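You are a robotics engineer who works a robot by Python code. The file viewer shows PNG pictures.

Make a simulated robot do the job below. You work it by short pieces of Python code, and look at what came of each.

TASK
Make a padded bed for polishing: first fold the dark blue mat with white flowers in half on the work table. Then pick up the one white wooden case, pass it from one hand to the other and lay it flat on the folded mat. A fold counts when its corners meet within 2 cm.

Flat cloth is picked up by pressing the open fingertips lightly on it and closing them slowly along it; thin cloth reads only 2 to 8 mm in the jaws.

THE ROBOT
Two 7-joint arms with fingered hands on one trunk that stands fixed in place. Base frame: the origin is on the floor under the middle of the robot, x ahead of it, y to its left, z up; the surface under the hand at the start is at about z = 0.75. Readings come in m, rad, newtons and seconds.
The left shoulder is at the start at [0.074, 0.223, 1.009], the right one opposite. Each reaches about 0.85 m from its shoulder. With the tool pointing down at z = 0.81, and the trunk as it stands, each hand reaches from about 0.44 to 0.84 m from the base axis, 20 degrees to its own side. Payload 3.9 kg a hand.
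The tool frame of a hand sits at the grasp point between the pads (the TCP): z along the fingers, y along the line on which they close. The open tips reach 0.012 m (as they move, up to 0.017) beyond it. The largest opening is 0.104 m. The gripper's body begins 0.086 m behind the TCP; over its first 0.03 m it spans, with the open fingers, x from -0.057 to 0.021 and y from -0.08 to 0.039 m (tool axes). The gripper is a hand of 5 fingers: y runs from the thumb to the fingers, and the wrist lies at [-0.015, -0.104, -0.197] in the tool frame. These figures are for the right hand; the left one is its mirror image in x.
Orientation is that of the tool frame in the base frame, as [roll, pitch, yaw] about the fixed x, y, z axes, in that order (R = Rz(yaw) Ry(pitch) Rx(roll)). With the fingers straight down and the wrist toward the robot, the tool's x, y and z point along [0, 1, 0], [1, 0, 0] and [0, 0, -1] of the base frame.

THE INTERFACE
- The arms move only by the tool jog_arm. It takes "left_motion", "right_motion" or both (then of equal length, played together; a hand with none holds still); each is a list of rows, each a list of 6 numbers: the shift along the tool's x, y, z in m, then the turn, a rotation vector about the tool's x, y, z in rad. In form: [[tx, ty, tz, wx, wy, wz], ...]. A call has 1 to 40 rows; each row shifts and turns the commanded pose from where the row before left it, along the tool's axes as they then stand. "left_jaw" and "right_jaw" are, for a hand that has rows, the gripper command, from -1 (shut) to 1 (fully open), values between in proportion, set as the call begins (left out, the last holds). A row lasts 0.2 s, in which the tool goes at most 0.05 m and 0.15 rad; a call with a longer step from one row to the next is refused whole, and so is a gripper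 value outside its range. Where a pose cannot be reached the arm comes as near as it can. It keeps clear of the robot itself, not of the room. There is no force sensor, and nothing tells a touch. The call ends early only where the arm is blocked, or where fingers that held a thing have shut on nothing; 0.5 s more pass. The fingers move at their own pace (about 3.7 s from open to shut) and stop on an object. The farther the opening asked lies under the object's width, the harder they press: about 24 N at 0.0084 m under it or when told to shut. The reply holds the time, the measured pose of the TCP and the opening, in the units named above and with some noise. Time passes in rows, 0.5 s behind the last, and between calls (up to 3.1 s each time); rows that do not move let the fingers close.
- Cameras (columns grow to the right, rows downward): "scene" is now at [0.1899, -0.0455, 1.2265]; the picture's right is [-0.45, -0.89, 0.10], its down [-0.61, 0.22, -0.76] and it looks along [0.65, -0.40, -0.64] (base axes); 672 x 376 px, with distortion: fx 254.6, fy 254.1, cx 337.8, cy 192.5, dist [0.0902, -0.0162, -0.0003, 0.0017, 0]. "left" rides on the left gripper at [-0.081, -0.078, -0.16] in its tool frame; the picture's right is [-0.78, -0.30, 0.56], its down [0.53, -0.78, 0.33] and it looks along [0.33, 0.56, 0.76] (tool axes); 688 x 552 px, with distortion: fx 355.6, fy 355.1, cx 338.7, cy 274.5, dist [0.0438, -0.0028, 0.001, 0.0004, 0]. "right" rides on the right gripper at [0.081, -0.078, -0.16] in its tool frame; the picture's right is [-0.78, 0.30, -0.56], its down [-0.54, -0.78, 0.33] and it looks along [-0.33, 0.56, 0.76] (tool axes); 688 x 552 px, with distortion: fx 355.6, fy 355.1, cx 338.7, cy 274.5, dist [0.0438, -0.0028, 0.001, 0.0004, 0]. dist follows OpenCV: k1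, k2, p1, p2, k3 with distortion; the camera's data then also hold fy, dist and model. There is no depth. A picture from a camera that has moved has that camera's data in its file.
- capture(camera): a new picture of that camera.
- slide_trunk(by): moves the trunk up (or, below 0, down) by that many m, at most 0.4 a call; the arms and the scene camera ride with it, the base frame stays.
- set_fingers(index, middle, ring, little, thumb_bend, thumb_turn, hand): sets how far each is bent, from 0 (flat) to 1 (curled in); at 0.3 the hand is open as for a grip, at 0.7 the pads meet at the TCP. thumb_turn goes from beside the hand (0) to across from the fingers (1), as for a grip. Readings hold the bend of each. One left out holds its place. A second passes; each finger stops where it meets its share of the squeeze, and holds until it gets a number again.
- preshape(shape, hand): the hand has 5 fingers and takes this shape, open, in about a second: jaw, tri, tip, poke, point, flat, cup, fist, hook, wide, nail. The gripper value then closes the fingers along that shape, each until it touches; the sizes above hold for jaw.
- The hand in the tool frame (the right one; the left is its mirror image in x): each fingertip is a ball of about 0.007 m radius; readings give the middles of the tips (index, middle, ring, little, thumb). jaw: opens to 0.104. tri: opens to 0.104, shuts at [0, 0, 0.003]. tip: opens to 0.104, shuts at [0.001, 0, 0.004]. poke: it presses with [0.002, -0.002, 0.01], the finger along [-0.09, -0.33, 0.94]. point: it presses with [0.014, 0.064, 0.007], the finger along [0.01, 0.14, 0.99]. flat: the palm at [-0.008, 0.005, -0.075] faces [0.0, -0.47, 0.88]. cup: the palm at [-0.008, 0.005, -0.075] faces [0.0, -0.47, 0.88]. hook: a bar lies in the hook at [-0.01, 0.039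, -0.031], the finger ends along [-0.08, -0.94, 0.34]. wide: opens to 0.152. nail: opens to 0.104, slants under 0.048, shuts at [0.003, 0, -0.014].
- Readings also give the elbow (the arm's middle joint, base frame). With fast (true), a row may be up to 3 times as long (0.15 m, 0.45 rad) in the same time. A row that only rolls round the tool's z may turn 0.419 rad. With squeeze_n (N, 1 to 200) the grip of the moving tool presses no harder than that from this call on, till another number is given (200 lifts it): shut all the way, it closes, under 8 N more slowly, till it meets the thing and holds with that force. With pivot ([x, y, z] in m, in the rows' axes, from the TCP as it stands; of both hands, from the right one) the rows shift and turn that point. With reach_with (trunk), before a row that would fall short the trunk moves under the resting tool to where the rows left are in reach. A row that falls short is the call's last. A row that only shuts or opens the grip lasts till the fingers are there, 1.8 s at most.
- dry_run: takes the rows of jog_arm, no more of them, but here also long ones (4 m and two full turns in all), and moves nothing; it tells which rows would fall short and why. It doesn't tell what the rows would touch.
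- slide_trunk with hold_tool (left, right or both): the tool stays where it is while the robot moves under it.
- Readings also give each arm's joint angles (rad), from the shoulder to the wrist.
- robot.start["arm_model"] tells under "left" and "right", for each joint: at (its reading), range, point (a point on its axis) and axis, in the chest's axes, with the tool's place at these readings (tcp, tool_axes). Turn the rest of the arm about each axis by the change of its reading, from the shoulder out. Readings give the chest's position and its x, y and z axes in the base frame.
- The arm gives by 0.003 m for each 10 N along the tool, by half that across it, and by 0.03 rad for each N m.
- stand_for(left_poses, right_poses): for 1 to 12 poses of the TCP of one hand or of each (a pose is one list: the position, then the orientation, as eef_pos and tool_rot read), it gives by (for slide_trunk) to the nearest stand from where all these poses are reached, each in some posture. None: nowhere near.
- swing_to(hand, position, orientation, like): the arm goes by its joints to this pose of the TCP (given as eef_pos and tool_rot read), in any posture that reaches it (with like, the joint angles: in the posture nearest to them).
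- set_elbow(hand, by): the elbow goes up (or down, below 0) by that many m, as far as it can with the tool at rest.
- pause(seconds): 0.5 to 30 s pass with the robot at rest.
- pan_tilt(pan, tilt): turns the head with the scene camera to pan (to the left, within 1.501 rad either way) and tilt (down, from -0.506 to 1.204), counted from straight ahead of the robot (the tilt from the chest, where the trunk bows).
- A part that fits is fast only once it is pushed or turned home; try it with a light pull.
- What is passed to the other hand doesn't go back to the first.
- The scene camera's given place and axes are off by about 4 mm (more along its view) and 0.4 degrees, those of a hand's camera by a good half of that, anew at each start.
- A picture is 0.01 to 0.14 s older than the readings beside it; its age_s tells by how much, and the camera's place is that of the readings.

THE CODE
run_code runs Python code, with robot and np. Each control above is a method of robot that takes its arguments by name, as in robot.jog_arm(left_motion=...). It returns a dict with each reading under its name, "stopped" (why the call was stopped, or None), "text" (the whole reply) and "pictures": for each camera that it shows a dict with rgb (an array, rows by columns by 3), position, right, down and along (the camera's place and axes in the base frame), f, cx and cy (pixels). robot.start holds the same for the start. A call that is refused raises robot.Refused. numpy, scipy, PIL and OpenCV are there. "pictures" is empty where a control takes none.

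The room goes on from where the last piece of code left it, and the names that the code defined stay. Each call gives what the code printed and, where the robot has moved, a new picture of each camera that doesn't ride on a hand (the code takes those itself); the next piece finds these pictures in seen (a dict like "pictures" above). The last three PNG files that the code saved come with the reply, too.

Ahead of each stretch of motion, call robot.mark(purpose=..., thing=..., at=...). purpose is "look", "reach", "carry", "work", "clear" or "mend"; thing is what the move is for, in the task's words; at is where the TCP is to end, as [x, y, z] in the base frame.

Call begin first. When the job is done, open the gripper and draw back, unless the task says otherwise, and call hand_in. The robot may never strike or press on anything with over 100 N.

Request:
begin()

```text
The code runs in /workdir/runs/start0.
time: 0.0
left_eef_pos: [0.5537, -0.0693, 0.9387]
left_tool_rot: [-3.139, -0.001, 1.571]
left_width: 0.1036
left_shape: jaw
left_bend: [0.3, 0.3, 0.3, 0.3, 0.3, 0.97]
left_fingertips: [[-0.0056, 0.0577, 0.0026], [0.0106, 0.0596, 0.0039], [0.0283, 0.06, -0.0002], [0.0425, 0.0564, -0.0189], [-0.0007, -0.0591, 0.0026]]
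left_joint angles: [1.723, 0.019, -1.063, 1.536, 0.778, -1.908, 1.182]
left_elbow: [0.4031, 0.2129, 0.9948]
right_eef_pos: [0.4148, -0.4416, 1.0304]
right_tool_rot: [-3.14, -0.003, 1.57]
right_width: 0.1037
right_shape: jaw
right_bend: [0.3, 0.3, 0.3, 0.3, 0.3, 0.97]
right_fingertips: [[0.006, 0.0587, 0.0028], [-0.0108, 0.0597, 0.0035], [-0.0275, 0.0585, 0.0001], [-0.0433, 0.0564, -0.0191], [-0.0003, -0.059, 0.0026]]
right_joint angles: [1.271, 1.391, -0.159, 1.92, -1.648, 1.857, -2.754]
right_elbow: [0.1367, -0.5474, 0.9924]
trunk travel left (down, up): [-0.139, 0.252]
chest position: [0.037, -0.0031, 1.0172]
chest axes: [[0.9741, 0.0005, -0.2261], [0.0, 1.0, 0.0024], [0.2261, -0.0023, 0.9741]]
head pan, tilt: [-0.482, 0.499]
at 0 s; pictures: scene
```

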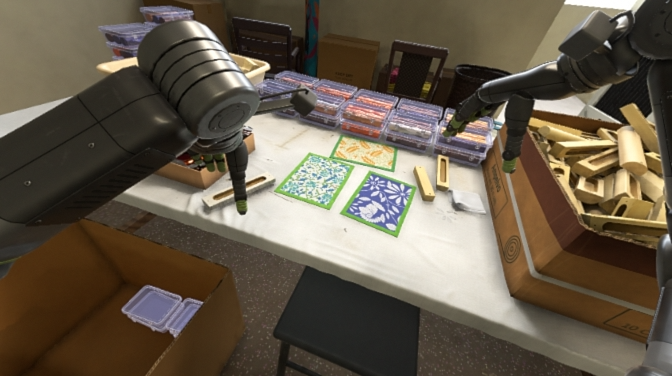

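```python
from PIL import Image
import cv2, json
print({k:(v if k!='pictures' else list(v.keys())) for k,v in robot.start.items() if k!='text'})
P={}
for c in ['scene','left','right']:
    r=robot.capture(camera=c)
    p=r['pictures'][c]; P[c]=p
    print(c,{k:v for k,v in p.items() if k!='rgb'})
    im=Image.fromarray(p['rgb'])
    if c=='scene': im=im.resize((im.width*3,im.height*3),Image.LANCZOS)
    else: im=im.resize((im.width*2,im.height*2),Image.LANCZOS)
    im.save(f'{c}0.png')
print(r['text'])
```

```text
{'stopped': None, 'time': 0.0, 'left_eef_pos': [0.5537, -0.0693, 0.9387], 'left_tool_rot': [-3.139, -0.001, 1.571], 'left_width': 0.1036, 'left_shape': 'jaw', 'left_bend': [0.3, 0.3, 0.3, 0.3, 0.3, 0.97], 'left_fingertips': [[-0.0056, 0.0577, 0.0026], [0.0106, 0.0596, 0.0039], [0.0283, 0.06, -0.0002], [0.0425, 0.0564, -0.0189], [-0.0007, -0.0591, 0.0026]], 'left_joint angles': [1.723, 0.019, -1.063, 1.536, 0.778, -1.908, 1.182], 'left_elbow': [0.4031, 0.2129, 0.9948], 'right_eef_pos': [0.4148, -0.4416, 1.0304], 'right_tool_rot': [-3.14, -0.003, 1.57], 'right_width': 0.1037, 'right_shape': 'jaw', 'right_bend': [0.3, 0.3, 0.3, 0.3, 0.3, 0.97], 'right_fingertips': [[0.006, 0.0587, 0.0028], [-0.0108, 0.0597, 0.0035], [-0.0275, 0.0585, 0.0001], [-0.0433, 0.0564, -0.0191], [-0.0003, -0.059, 0.0026]], 'right_joint angles': [1.271, 1.391, -0.159, 1.92, -1.648, 1.857, -2.754], 'right_elbow': [0.1367, -0.5474, 0.9924], 'trunk travel left (down, up)': [-0.139, 0.252], 'chest position': [0.037, -0.0031, 1.0172], 'chest axes': [[0.9741, 0.0005, -0.2261], [0.0, 1.0, 0.0024], [0.2261, -0.0023, 0.9741]], 'head pan, tilt': [-0.482, 0.499], 'pictures': ['scene', 'right', 'left'], 'arm_model': {'left': {'at': [1.72229, 0.0192, -1.06308, 1.53676, 0.77911, -1.90817, 1.18211], 'range':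 [[-1.15192, 2.96706], [-0.40143, 2.56563], [-2.56563, 2.56563], [0.03491, 2.51327], [-2.86234, 2.86234], [-2.00713, 2.00713], [-3.00197, 3.00197]], 'point': [[0.0379, 0.156, -0.0001], [0.038, 0.2255, -0.0002], [0.1351, 0.2273, 0.0148], [0.3605, 0.2143, 0.0595], [0.3779, 0.1309, 0.1097], [0.3729, -0.0483, 0.2104], [0.4151, -0.0484, 0.1751]], 'axis': [[-0.0005, -1.0, 0.0023], [-0.1529, 0.0024, 0.9882], [-0.9881, -0.0191, -0.1528], [0.1426, -0.4881, -0.861], [0.0245, 0.8714, -0.49], [-0.5938, -0.3816, -0.7084], [-0.767, 0.0025, 0.6416]], 'slides': [False, False, False, False, False, False, False], 'tcp': [0.5193, -0.0639, 0.042], 'tool_axes': [[0.0, 1.0, -0.0038], [0.974, 0.0008, 0.2264], [0.2264, -0.0037, -0.974]]}, 'right': {'at': [1.27112, 1.3919, -0.15865, 1.92056, -1.64689, 1.85651, -2.75448], 'range': [[-1.15192, 2.96706], [-0.40143, 2.56563], [-2.56563, 2.56563], [0.03491, 2.51327], [-2.86234, 2.86234], [-2.00713, 2.00713], [-3.00197, 3.00197]], 'point': [[0.0378, -0.1511, 0.0006], [0.0377, -0.2206, 0.0008], [0.0544, -0.3174, -0.0041], [0.1021, -0.5425, 0.0024], [0.1425, -0.5254, 0.091], [0.2152, -0.4503, 0.268], [0.2574, -0.4504, 0.2328]], 'axis': [[-0.0005, -1.0, 0.0023], [-0.2933, -0.0021, -0.956], [0.1696, -0.9842, -0.0499], [-0.8827, -0.1743, 0.4364], [0.3536, 0.3654, 0.8611], [-0.2416, 0.925, -0.2933], [0.7673, -0.0029, -0.6412]], 'slides': [False, False, False, False, False, False, False], 'tcp': [0.3617, -0.436, 0.0996], 'tool_axes': [[0.0006, 1.0, -0.0038], [0.9739, 0.0003, 0.2269], [0.2269, -0.0039, -0.9739]]}}}
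scene {'position': array([ 0.1899, -0.0455,  1.2265]), 'right': array([-0.4506, -0.8868,  0.1025]), 'down': array([-0.6124,  0.2235, -0.7583]), 'along': array([ 0.6496, -0.4044, -0.6438]), 'f': 254.6, 'cx': 337.8, 'cy': 192.5, 'fy': 254.1, 'dist': array([ 0.0902, -0.0162, -0.0003,  0.0017,  0.    ]), 'model': 'radial', 'age_s': 0.027}
left {'position': array([ 0.4767, -0.1498,  1.0981]), 'right': array([-0.2966, -0.7751, -0.5579]), 'down': array([-0.7774,  0.5353, -0.3303]), 'along': array([ 0.5547,  0.3358, -0.7614]), 'f': 355.6, 'cx': 338.7, 'cy': 274.5, 'fy': 355.1, 'dist': array([ 0.0438, -0.0028,  0.001 ,  0.0004,  0.    ]), 'model': 'radial', 'age_s': 0.035}
right {'position': array([ 0.3363, -0.3611,  1.1879]), 'right': array([ 0.2969, -0.7776,  0.5542]), 'down': array([-0.778 , -0.5335, -0.3319]), 'along': array([ 0.5537, -0.3327, -0.7634]), 'f': 355.6, 'cx': 338.7, 'cy': 274.5, 'fy': 355.1, 'dist': array([ 0.0438, -0.0028,  0.001 ,  0.0004,  0.    ]), 'model': 'radial', 'age_s': 0.035}
taken
at 0 s; pictures: left0.png, right0.png
```

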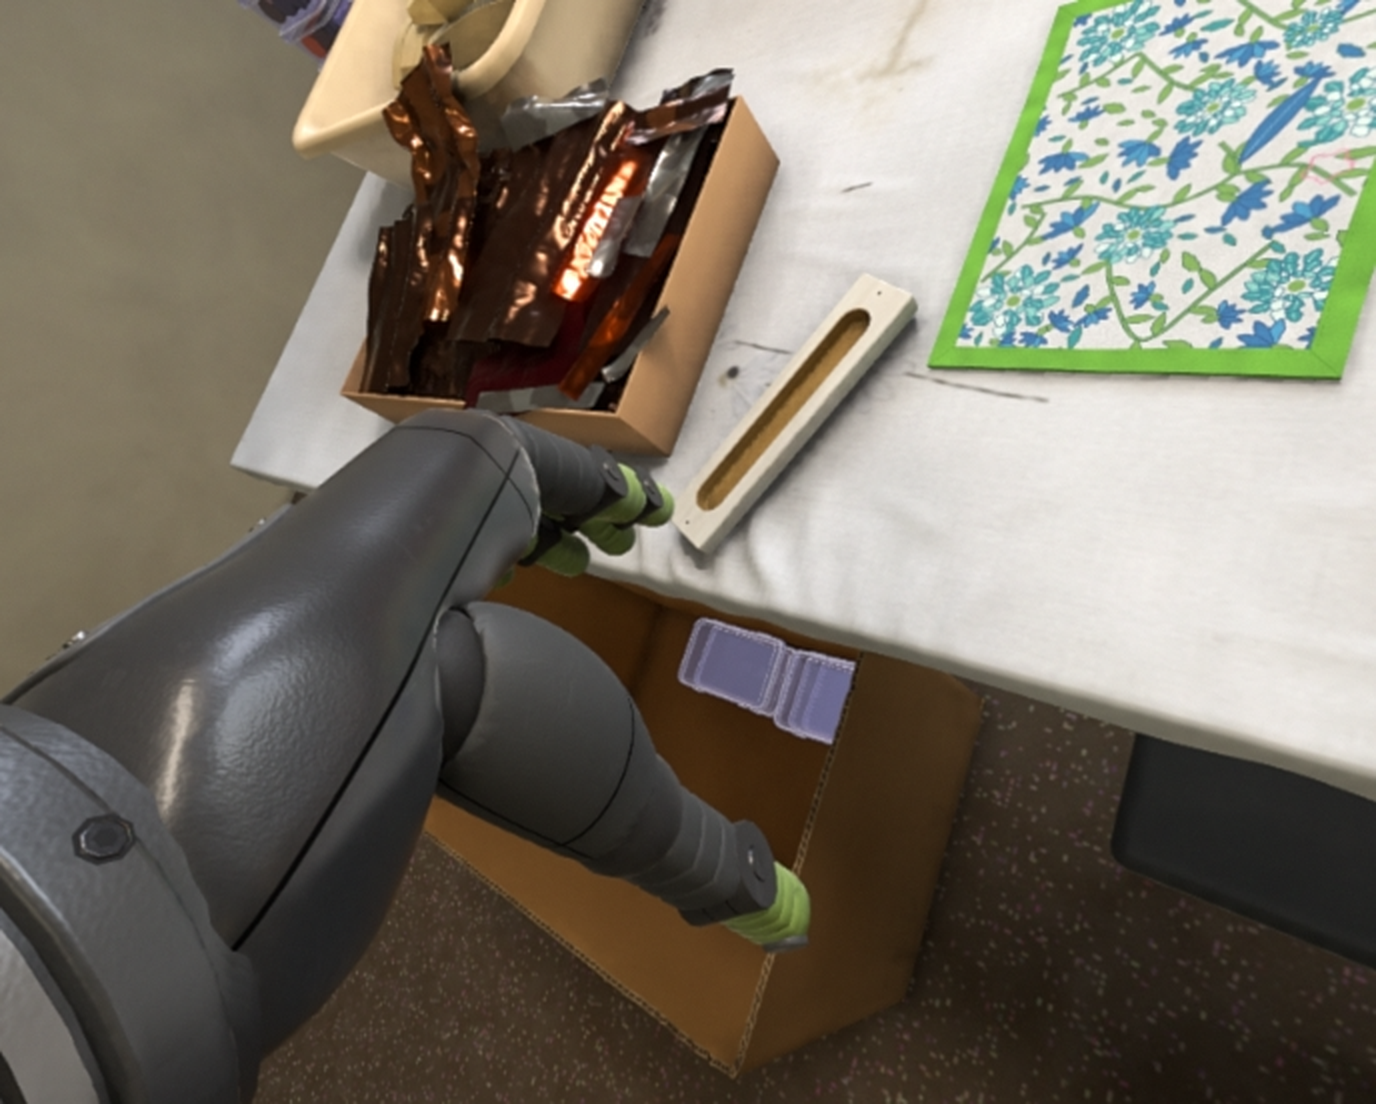

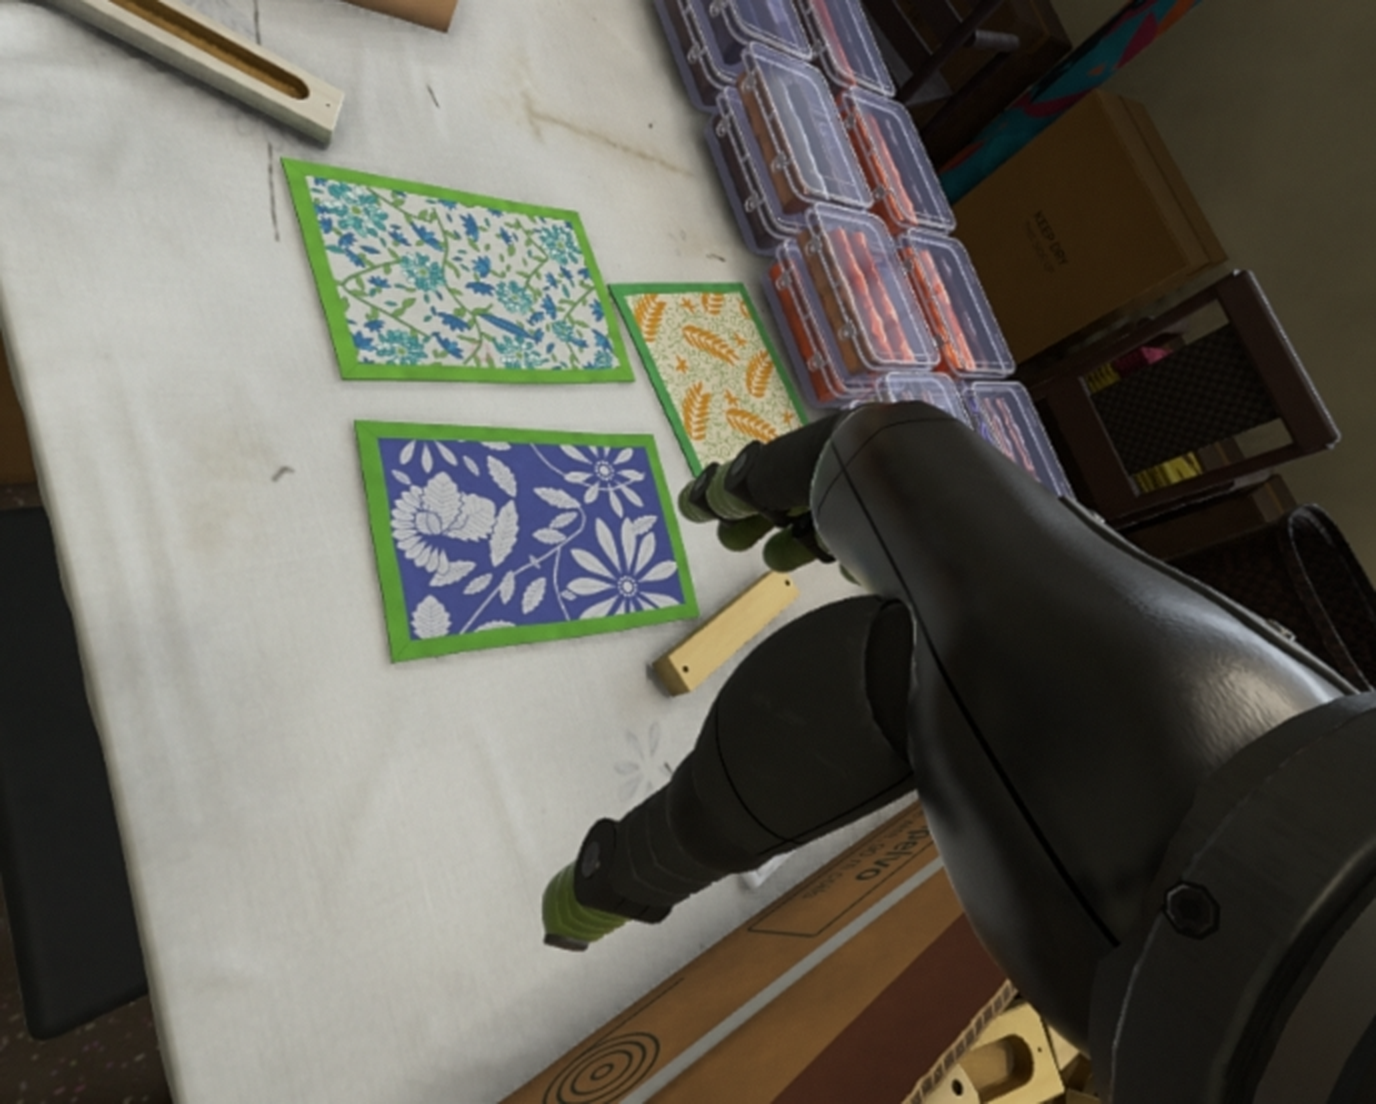

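View /workdir/runs/start0/scene0.png

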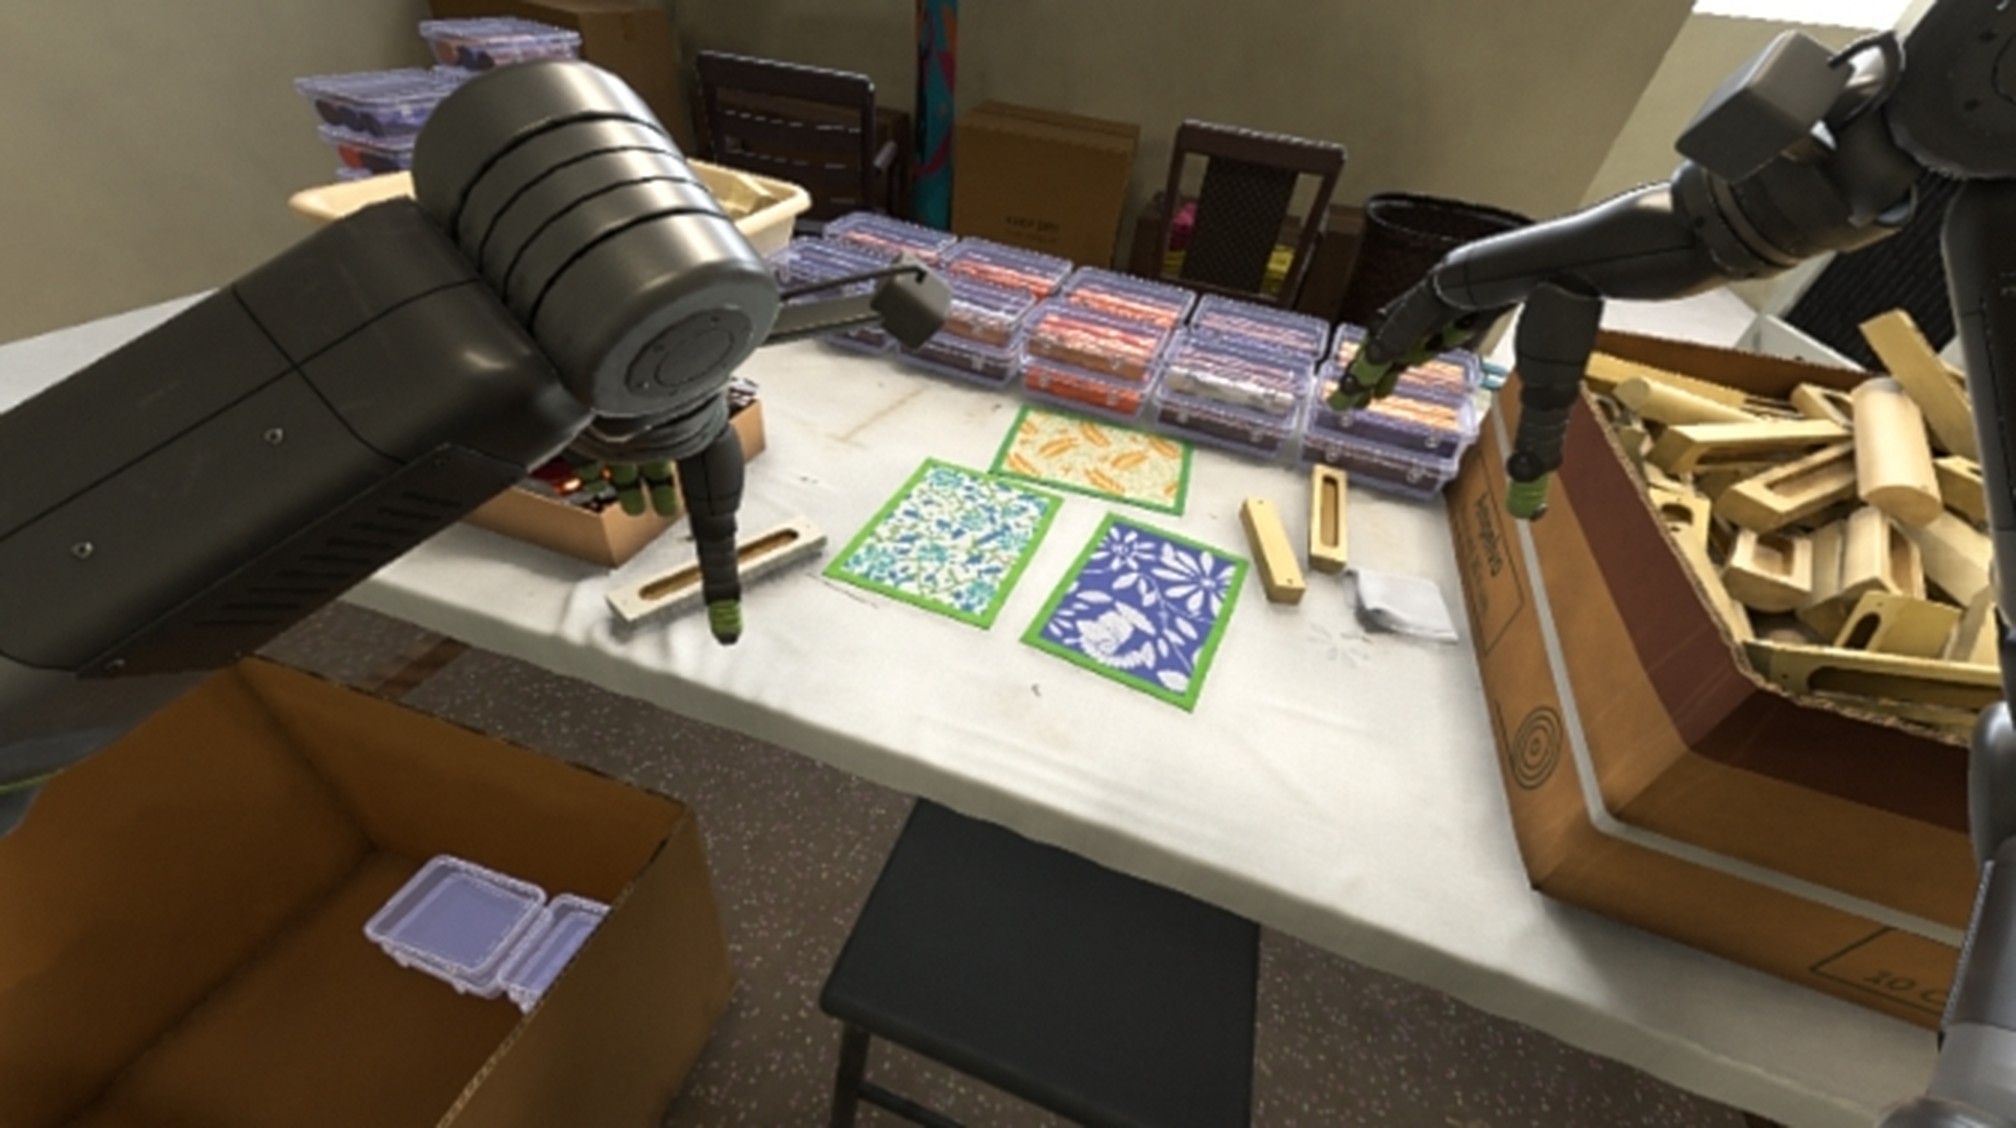

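```python
from scipy.spatial.transform import Rotation as Rot
np.set_printoptions(precision=4,suppress=True,linewidth=160)
def KD(p):
    return np.array([[p['f'],0,p['cx']],[0,p.get('fy',p['f']),p['cy']],[0,0,1.]]), np.array(p['dist'],float)
def RC(p):
    M=np.array([p['right'],p['down'],p['along']]).T
    u,s,vt=np.linalg.svd(M); return u@vt
def ray(p,uv):
    K,D=KD(p)
    n=cv2.undistortPointsIter(np.array([[uv]],float),K,D,None,None,(3,100,1e-9))[0,0]
    d=RC(p)@np.array([n[0],n[1],1]); return np.array(p['position']),d/np.linalg.norm(d)
def onz(p,uv,z):
    o,d=ray(p,uv); return o+d*(z-o[2])/d[2]
def proj(p,X):
    K,D=KD(p); X=np.atleast_2d(np.array(X,float))
    Xc=(X-p['position'])@RC(p)
    return cv2.projectPoints(Xc,np.zeros(3),np.zeros(3),K,D)[0][:,0]
def tri(obs):
    A=np.zeros((3,3));b=np.zeros(3);rs=[]
    for p,uv in obs:
        o,d=ray(p,uv);M=np.eye(3)-np.outer(d,d);A+=M;b+=M@o;rs.append((o,M))
    X=np.linalg.solve(A,b)
    return X,[round(float(np.linalg.norm(M@(X-o))),4) for o,M in rs]
def crop(p,box,s,name,grid=10,gain=1.0):
    x0,y0,x1,y1=box
    im=cv2.resize(p['rgb'][y0:y1,x0:x1],None,fx=s,fy=s,interpolation=cv2.INTER_CUBIC)
    im=np.clip(im*gain,0,255).astype(np.uint8).copy()
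    if grid:
        for x in range((x0//grid+1)*grid,x1,grid):
            X=int((x-x0+.5)*s); cv2.line(im,(X,0),(X,8),(255,0,0),1); cv2.putText(im,str(x),(X-12,20),0,0.38,(255,0,0),1)
        for y in range((y0//grid+1)*grid,y1,grid):
            Y=int((y-y0+.5)*s); cv2.line(im,(0,Y),(8,Y),(255,0,0),1); cv2.putText(im,str(y),(10,Y+4),0,0.38,(255,0,0),1)
    if name: Image.fromarray(im).save(name)
    return im
s=lambda x,y:((x+.5)/3-.5,(y+.5)/3-.5)
h=lambda x,y:((x+.5)/2-.5,(y+.5)/2-.5)
for n,a,b in [('NL',s(1021,638),h(355,421)),('FL',s(1110,512),h(653,434)),('FR',s(1248,559),h(699,616)),('NR',s(1193,712),h(392,662))]:
    print(n,tri([(P['scene'],a),(P['right'],b)]),onz(P['scene'],a,.752),onz(P['right'],b,.752))
print('mat2')
for n,a,b,c in [('NL',s(823,573),h(281,157),h(929,366)),('NR',s(989,629),h(342,379),h(1341,379)),('FL',s(928,457),h(578,211),h(1060,4))]:
    print(n,tri([(P['scene'],a),(P['right'],b),(P['left'],c)]),tri([(P['right'],b),(P['left'],c)]))
crop(P['left'],(320,120,480,300),6,'a.png')
crop(P['right'],(0,0,200,100),6,'b.png')
crop(P['scene'],(190,160,290,220),12,'c.png')
```

```text
NL (array([ 0.5901, -0.3099,  0.7562]), [0.0002, 0.0002]) [ 0.594  -0.3122  0.752 ] [ 0.5923 -0.3094  0.752 ]
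FL (array([ 0.7304, -0.4907,  0.7565]), [0.0018, 0.0018]) [ 0.7329 -0.4944  0.752 ] [ 0.7369 -0.4919  0.752 ]
FR (array([ 0.6118, -0.5884,  0.7517]), [0.0008, 0.0008]) [ 0.6125 -0.5881  0.752 ] [ 0.6107 -0.5884  0.752 ]
NR (array([ 0.4675, -0.406 ,  0.7519]), [0.0006, 0.0006]) [ 0.4668 -0.406   0.752 ] [ 0.468  -0.4058  0.752 ]
mat2
NL (array([ 0.7305, -0.177 ,  0.7579]), [0.0011, 0.0003, 0.0013]) (array([ 0.728 , -0.178 ,  0.7608]), [0.0002, 0.0002])
NR (array([ 0.6114, -0.2892,  0.7558]), [0.0005, 0.0004, 0.0009]) (array([ 0.6109, -0.2893,  0.757 ]), [0.0005, 0.0005])
FL (array([ 0.8876, -0.3439,  0.7595]), [0.0013, 0.0001, 0.0014]) (array([ 0.8848, -0.3439,  0.762 ]), [0.0003, 0.0003])
at 0 s; pictures: a.png, b.png, c.png
```

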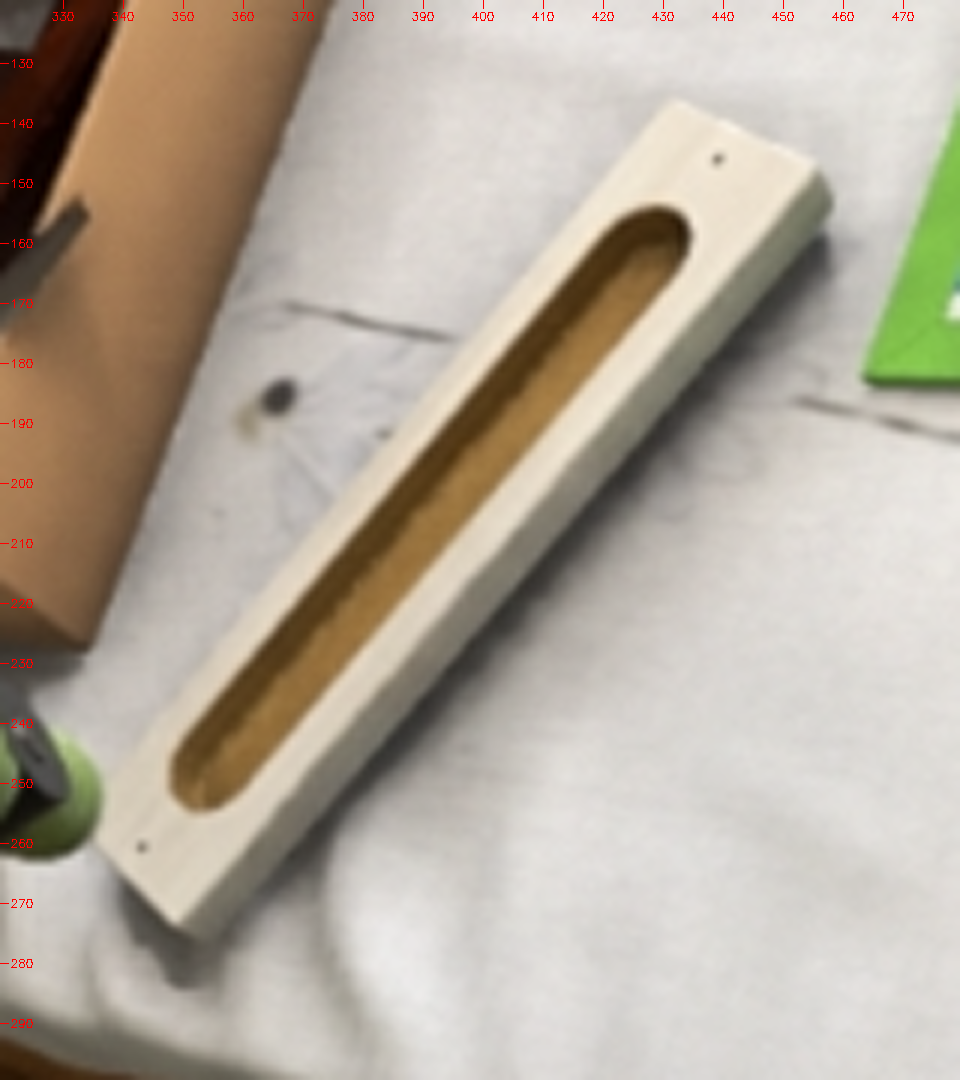

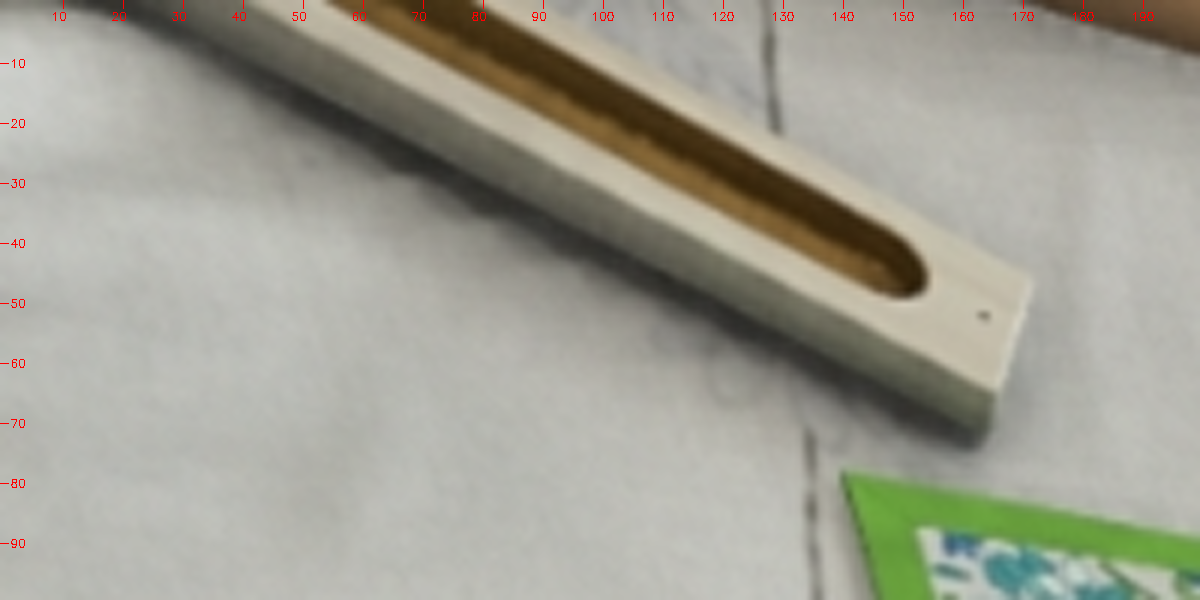

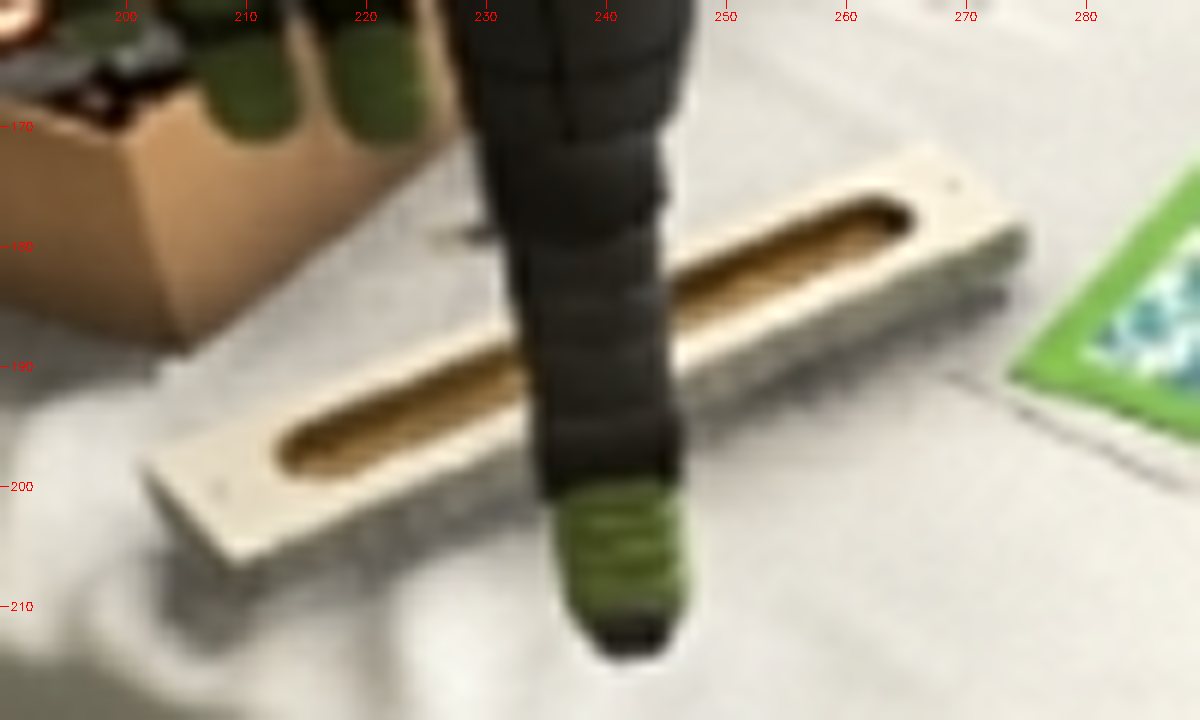

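```python
def cp(box,s):
    return lambda x,y:(box[0]+(x+.5)/s-.5,box[1]+(y+.5)/s-.5)
a=cp((320,120),6);b=cp((0,0),6);c=cp((190,160),12)
L,R_,S=P['left'],P['right'],P['scene']
print('hole1',tri([(L,a(717,159)),(R_,b(984,315)),(S,c(953,185))]),tri([(L,a(717,159)),(R_,b(984,315))]))
print('c1',tri([(L,a(676,97)),(R_,b(1035,277)),(S,c(925,142))]))
print('c2',tri([(L,a(820,165)),(R_,b(997,392)),(S,c(1022,222))]))
print('hole2',tri([(L,a(141,847)),(S,c(220,488))]))
print('c3',tri([(L,a(178,925)),(S,c(238,565))]))
print('c4',tri([(L,a(85,835)),(S,c(140,466))]))
print('spot',tri([(L,a(278,397)),(S,c(485,233))]))
print('line end',tri([(L,a(793,400)),(R_,b(809,428)),(S,c(945,372))]))
print('line end2',tri([(L,h(1047,400)),(R_,h(277,239)),(S,s(879,607))]))
print('box corner bottom',tri([(L,a(90,650)),(S,c(190,355))]))
print('box corner top',tri([(L,h(617,415)),(S,c(125,135))]))
print('box corner far bottom',tri([(L,h(780,160)),(R_,h(447,31)),(S,s(765,448))]))
print('box corner far top',tri([(L,h(738,97)),(S,s(759,399))]))
print('mark',tri([(R_,h(283,472)),(S,s(1035,689))]))
print('mark2',tri([(R_,h(433,96)),(S,s(806,480)),(L,h(857,187))]))
def top(p,z,xr=(0.25,1.0),yr=(-0.85,0.15),res=0.001,name=None,grid=0.05,lines=False):
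    xs=np.arange(xr[1],xr[0],-res);ys=np.arange(yr[1],yr[0],-res)
    X,Y=np.meshgrid(xs,ys,indexing='ij')
    pts=np.stack([X,Y,np.full_like(X,z)],-1).reshape(-1,3)
    Xc=(pts-p['position'])@RC(p); K,D=KD(p)
    x=Xc[:,0]/Xc[:,2];y=Xc[:,1]/Xc[:,2];r2=x*x+y*y
    k=1+D[0]*r2+D[1]*r2*r2
    u=(x*k+2*D[2]*x*y+D[3]*(r2+2*x*x))*K[0,0]+K[0,2];v=(y*k+D[2]*(r2+2*y*y)+2*D[3]*x*y)*K[1,1]+K[1,2]
    bad=(Xc[:,2]<0.01)|(r2>3.5);u[bad]=-10;v[bad]=-10
    im=cv2.remap(p['rgb'],u.reshape(X.shape).astype(np.float32),v.reshape(X.shape).astype(np.float32),cv2.INTER_CUBIC)
    for gx in np.arange(np.ceil(xr[0]/grid)*grid,xr[1],grid):
        r=int(round((xr[1]-gx)/res)); cv2.putText(im,'%.2f'%gx,(2,r),0,0.4,(255,0,0),1)
        for gy in np.arange(np.ceil(yr[0]/grid)*grid,yr[1],grid):
            cc=int(round((yr[1]-gy)/res)); cv2.drawMarker(im,(cc,r),(255,0,0),cv2.MARKER_CROSS,5,1)
    for gy in np.arange(np.ceil(yr[0]/grid)*grid,yr[1],grid):
        cc=int(round((yr[1]-gy)/res)); cv2.putText(im,'%.2f'%gy,(cc-18,12),0,0.4,(255,0,0),1)
    if name: Image.fromarray(im).save(name)
    return im
top(S,0.753,xr=(0.1,1.0),yr=(-1.0,0.2),name='a.png');top(R_,0.753,name='b.png');
```

```text
hole1 (array([ 0.7783, -0.178 ,  0.7771]), [0.0012, 0.0008, 0.0014]) (array([ 0.7759, -0.1789,  0.7789]), [0.0005, 0.0005])
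c1 (array([ 0.7999, -0.178 ,  0.7753]), [0.0024, 0.0004, 0.002])
c2 (array([ 0.7637, -0.1902,  0.7745]), [0.002, 0.0007, 0.0016])
hole2 (array([ 0.7272, -0.0175,  0.7747]), [0.0018, 0.0018])
c3 (array([ 0.7088, -0.0173,  0.7702]), [0.0012, 0.0012])
c4 (array([ 0.7414, -0.0049,  0.7717]), [0.0027, 0.0027])
spot (array([ 0.8277, -0.0798,  0.7509]), [0.0015, 0.0015])
line end (array([ 0.7397, -0.1644,  0.7537]), [0.0019, 0.0009, 0.0021])
line end2 (array([ 0.6738, -0.2094,  0.755 ]), [0.0011, 0.0006, 0.001])
box corner bottom (array([ 0.7974, -0.0157,  0.7546]), [0.0019, 0.0019])
box corner top (array([ 0.7982, -0.0162,  0.8129]), [0.0023, 0.0023])
box corner far bottom (array([ 0.9595, -0.1806,  0.7566]), [0.0024, 0.0005, 0.0019])
box corner far top (array([ 0.9588, -0.1798,  0.8152]), [0.0014, 0.0014])
mark (array([ 0.5381, -0.2968,  0.7501]), [0.0001, 0.0001])
mark2 (array([ 0.8878, -0.2066,  0.7535]), [0.0008, 0.003, 0.003])
at 0 s; pictures: a.png, b.png
```

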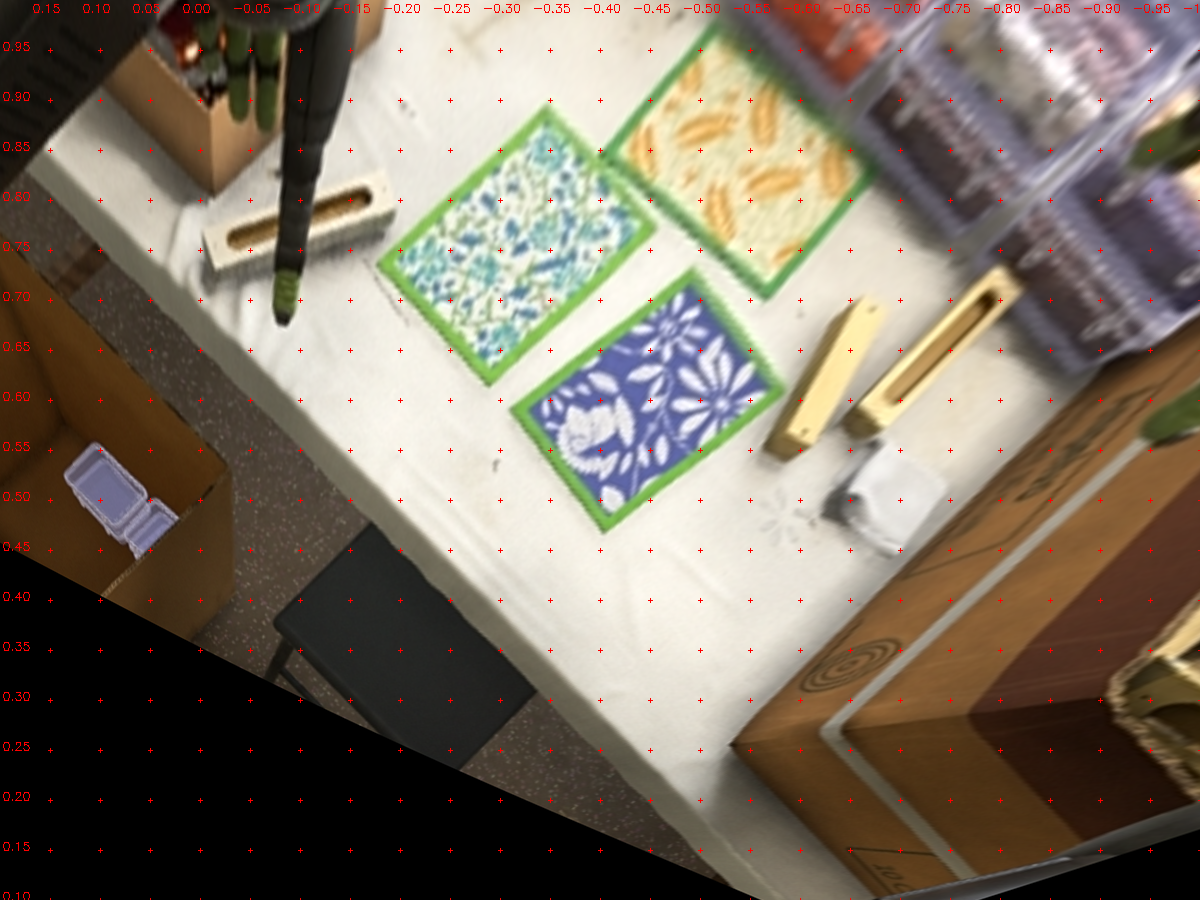

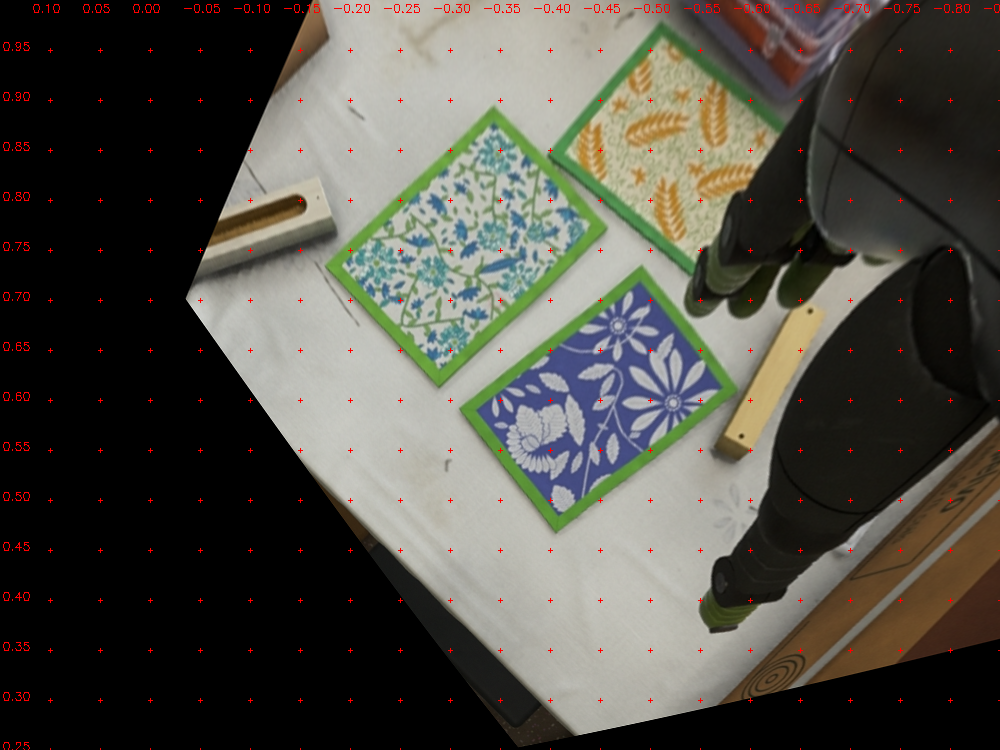

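```python
B0=onz(S,s(1533,887),0.75);B1=onz(S,s(1447,505),0.75);B2=onz(S,s(1935,1027),0.75)
print(B0,B1,B2)
def onplane(p,uv,X0,n):
    o,d=ray(p,uv);return o+d*np.dot(X0-o,n)/np.dot(d,n)
n1=np.cross(B1-B0,[0,0,1]);n2=np.cross(B2-B0,[0,0,1])
for q in [(1600,820),(1692,745),(1760,690),(1738,655),(1650,510),(1585,390)]: print(q,onplane(S,s(*q),B0,n1))
for q in [(1600,820),(1692,745),(1760,690),(1965,745)]: print(q,onplane(S,s(*q),B0,n2))
AM=robot.start['arm_model']
def fk(hand,q,rd):
    m=AM[hand];R=np.eye(3);t=np.zeros(3);pts=[]
    for i in range(7):
        p=np.array(m['point'][i]);ax=np.array(m['axis'][i]);ax=ax/np.linalg.norm(ax)
        pts.append(R@p+t)
        Ri=Rot.from_rotvec(ax*(q[i]-m['at'][i])).as_matrix()
        t=R@(p-Ri@p)+t;R=R@Ri
    C=np.array(rd['chest axes']).T;c0=np.array(rd['chest position'])
    return c0+C@(R@np.array(m['tcp'])+t),C@R@np.array(m['tool_axes']).T,[c0+C@p for p in pts]
for hd in ['left','right']:
    p,R,pts=fk(hd,robot.start[hd+'_joint angles'],robot.start);print(p,R,np.array(pts))
def Rtool(yaw,pitch=0,roll=0):
    # yaw: heading of tool y (deg); pitch>0: fingers point toward +y heading; roll: about tool y
    R0=np.array([[0,1,0],[1,0,0],[0,0,-1.]]).T
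    return Rot.from_euler('z',yaw,degrees=True).as_matrix()@R0@Rot.from_euler('x',-pitch,degrees=True).as_matrix()@Rot.from_euler('y',roll,degrees=True).as_matrix()
print(Rtool(0,30))
def pose(rd,hd): return np.array(rd[hd+'_eef_pos']),Rot.from_euler('xyz',rd[hd+'_tool_rot']).as_matrix()
def rows_from(p0,R0,poses):
    rows=[]
    for p,R in poses:
        rows.append([float(x) for x in np.r_[R0.T@(p-p0),Rot.from_matrix(R0.T@R).as_rotvec()]]);p0,R0=p,R
    return rows
CMD={hd:pose(robot.start,hd) for hd in ['left','right']}
r=robot.dry_run(right_motion=rows_from(*CMD['right'],[(np.array([0.66,-0.522,0.83]),Rtool(-51.8)),(np.array([0.66,-0.522,0.765]),Rtool(-51.8)),(np.array([0.60,-0.45,0.86]),Rtool(-51.8,20)),(np.array([0.54,-0.37,0.775]),Rtool(-51.8,40))]))
print(r)
crop(S,(470,80,672,376),4,'a.png');
```

```text
[ 0.2564 -0.5337  0.75  ] [ 0.6135 -0.8883  0.75  ] [ 0.1035 -0.6827  0.75  ]
(1600, 820) [ 0.2583 -0.5356  0.8286]
(1692, 745) [ 0.255  -0.5323  0.91  ]
(1760, 690) [ 0.2532 -0.5305  0.9583]
(1738, 655) [ 0.2722 -0.5494  0.9579]
(1650, 510) [ 0.3773 -0.6538  0.9566]
(1585, 390) [ 0.5129 -0.7884  0.9589]
(1600, 820) [ 0.2578 -0.5323  0.8313]
(1692, 745) [ 0.2553 -0.5348  0.9084]
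(1760, 690) [ 0.2539 -0.5361  0.9552]
(1965, 745) [ 0.1963 -0.5923  0.9547]
[ 0.5527 -0.0668  0.941 ] [[-0.0017  1.      0.0017]
 [ 1.      0.0016 -0.0014]
 [-0.0013  0.0017 -1.    ]] [[ 0.0739  0.1529  1.0089]
 [ 0.074   0.2224  1.009 ]
 [ 0.172   0.2242  1.0017]
 [ 0.4016  0.2112  0.9944]
 [ 0.4299  0.1277  1.0392]
 [ 0.4479 -0.0517  1.138 ]
 [ 0.4811 -0.0517  1.0941]]
[ 0.4121 -0.4392  1.0312] [[ 0.0006  1.      0.0002]
 [ 1.     -0.0006 -0.0012]
 [-0.0011  0.0002 -1.    ]] [[ 0.074  -0.1542  1.0089]
 [ 0.0739 -0.2237  1.0089]
 [ 0.0891 -0.3204  1.0001]
 [ 0.1373 -0.5455  0.995 ]
 [ 0.1967 -0.5286  1.0722]
 [ 0.3076 -0.454   1.2283]
 [ 0.3407 -0.454   1.1845]]
[[ 0.     0.866  0.5  ]
 [ 1.     0.     0.   ]
 [ 0.     0.5   -0.866]]
{'stopped': None, 'text': 'every row is in reach\nright fingertips at the last pose, as now bent (base frame): [[0.572, -0.401, 0.81], [0.559, -0.413, 0.81], [0.544, -0.422, 0.813], [0.524, -0.42, 0.827], [0.511, -0.335, 0.736]]', 'every row is in reach': '', 'right fingertips at the last pose, as now bent (base frame)': [[0.572, -0.401, 0.81], [0.559, -0.413, 0.81], [0.544, -0.422, 0.813], [0.524, -0.42, 0.827], [0.511, -0.335, 0.736]], 'pictures': {}}
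at 0 s; pictures: scene, a.png
```

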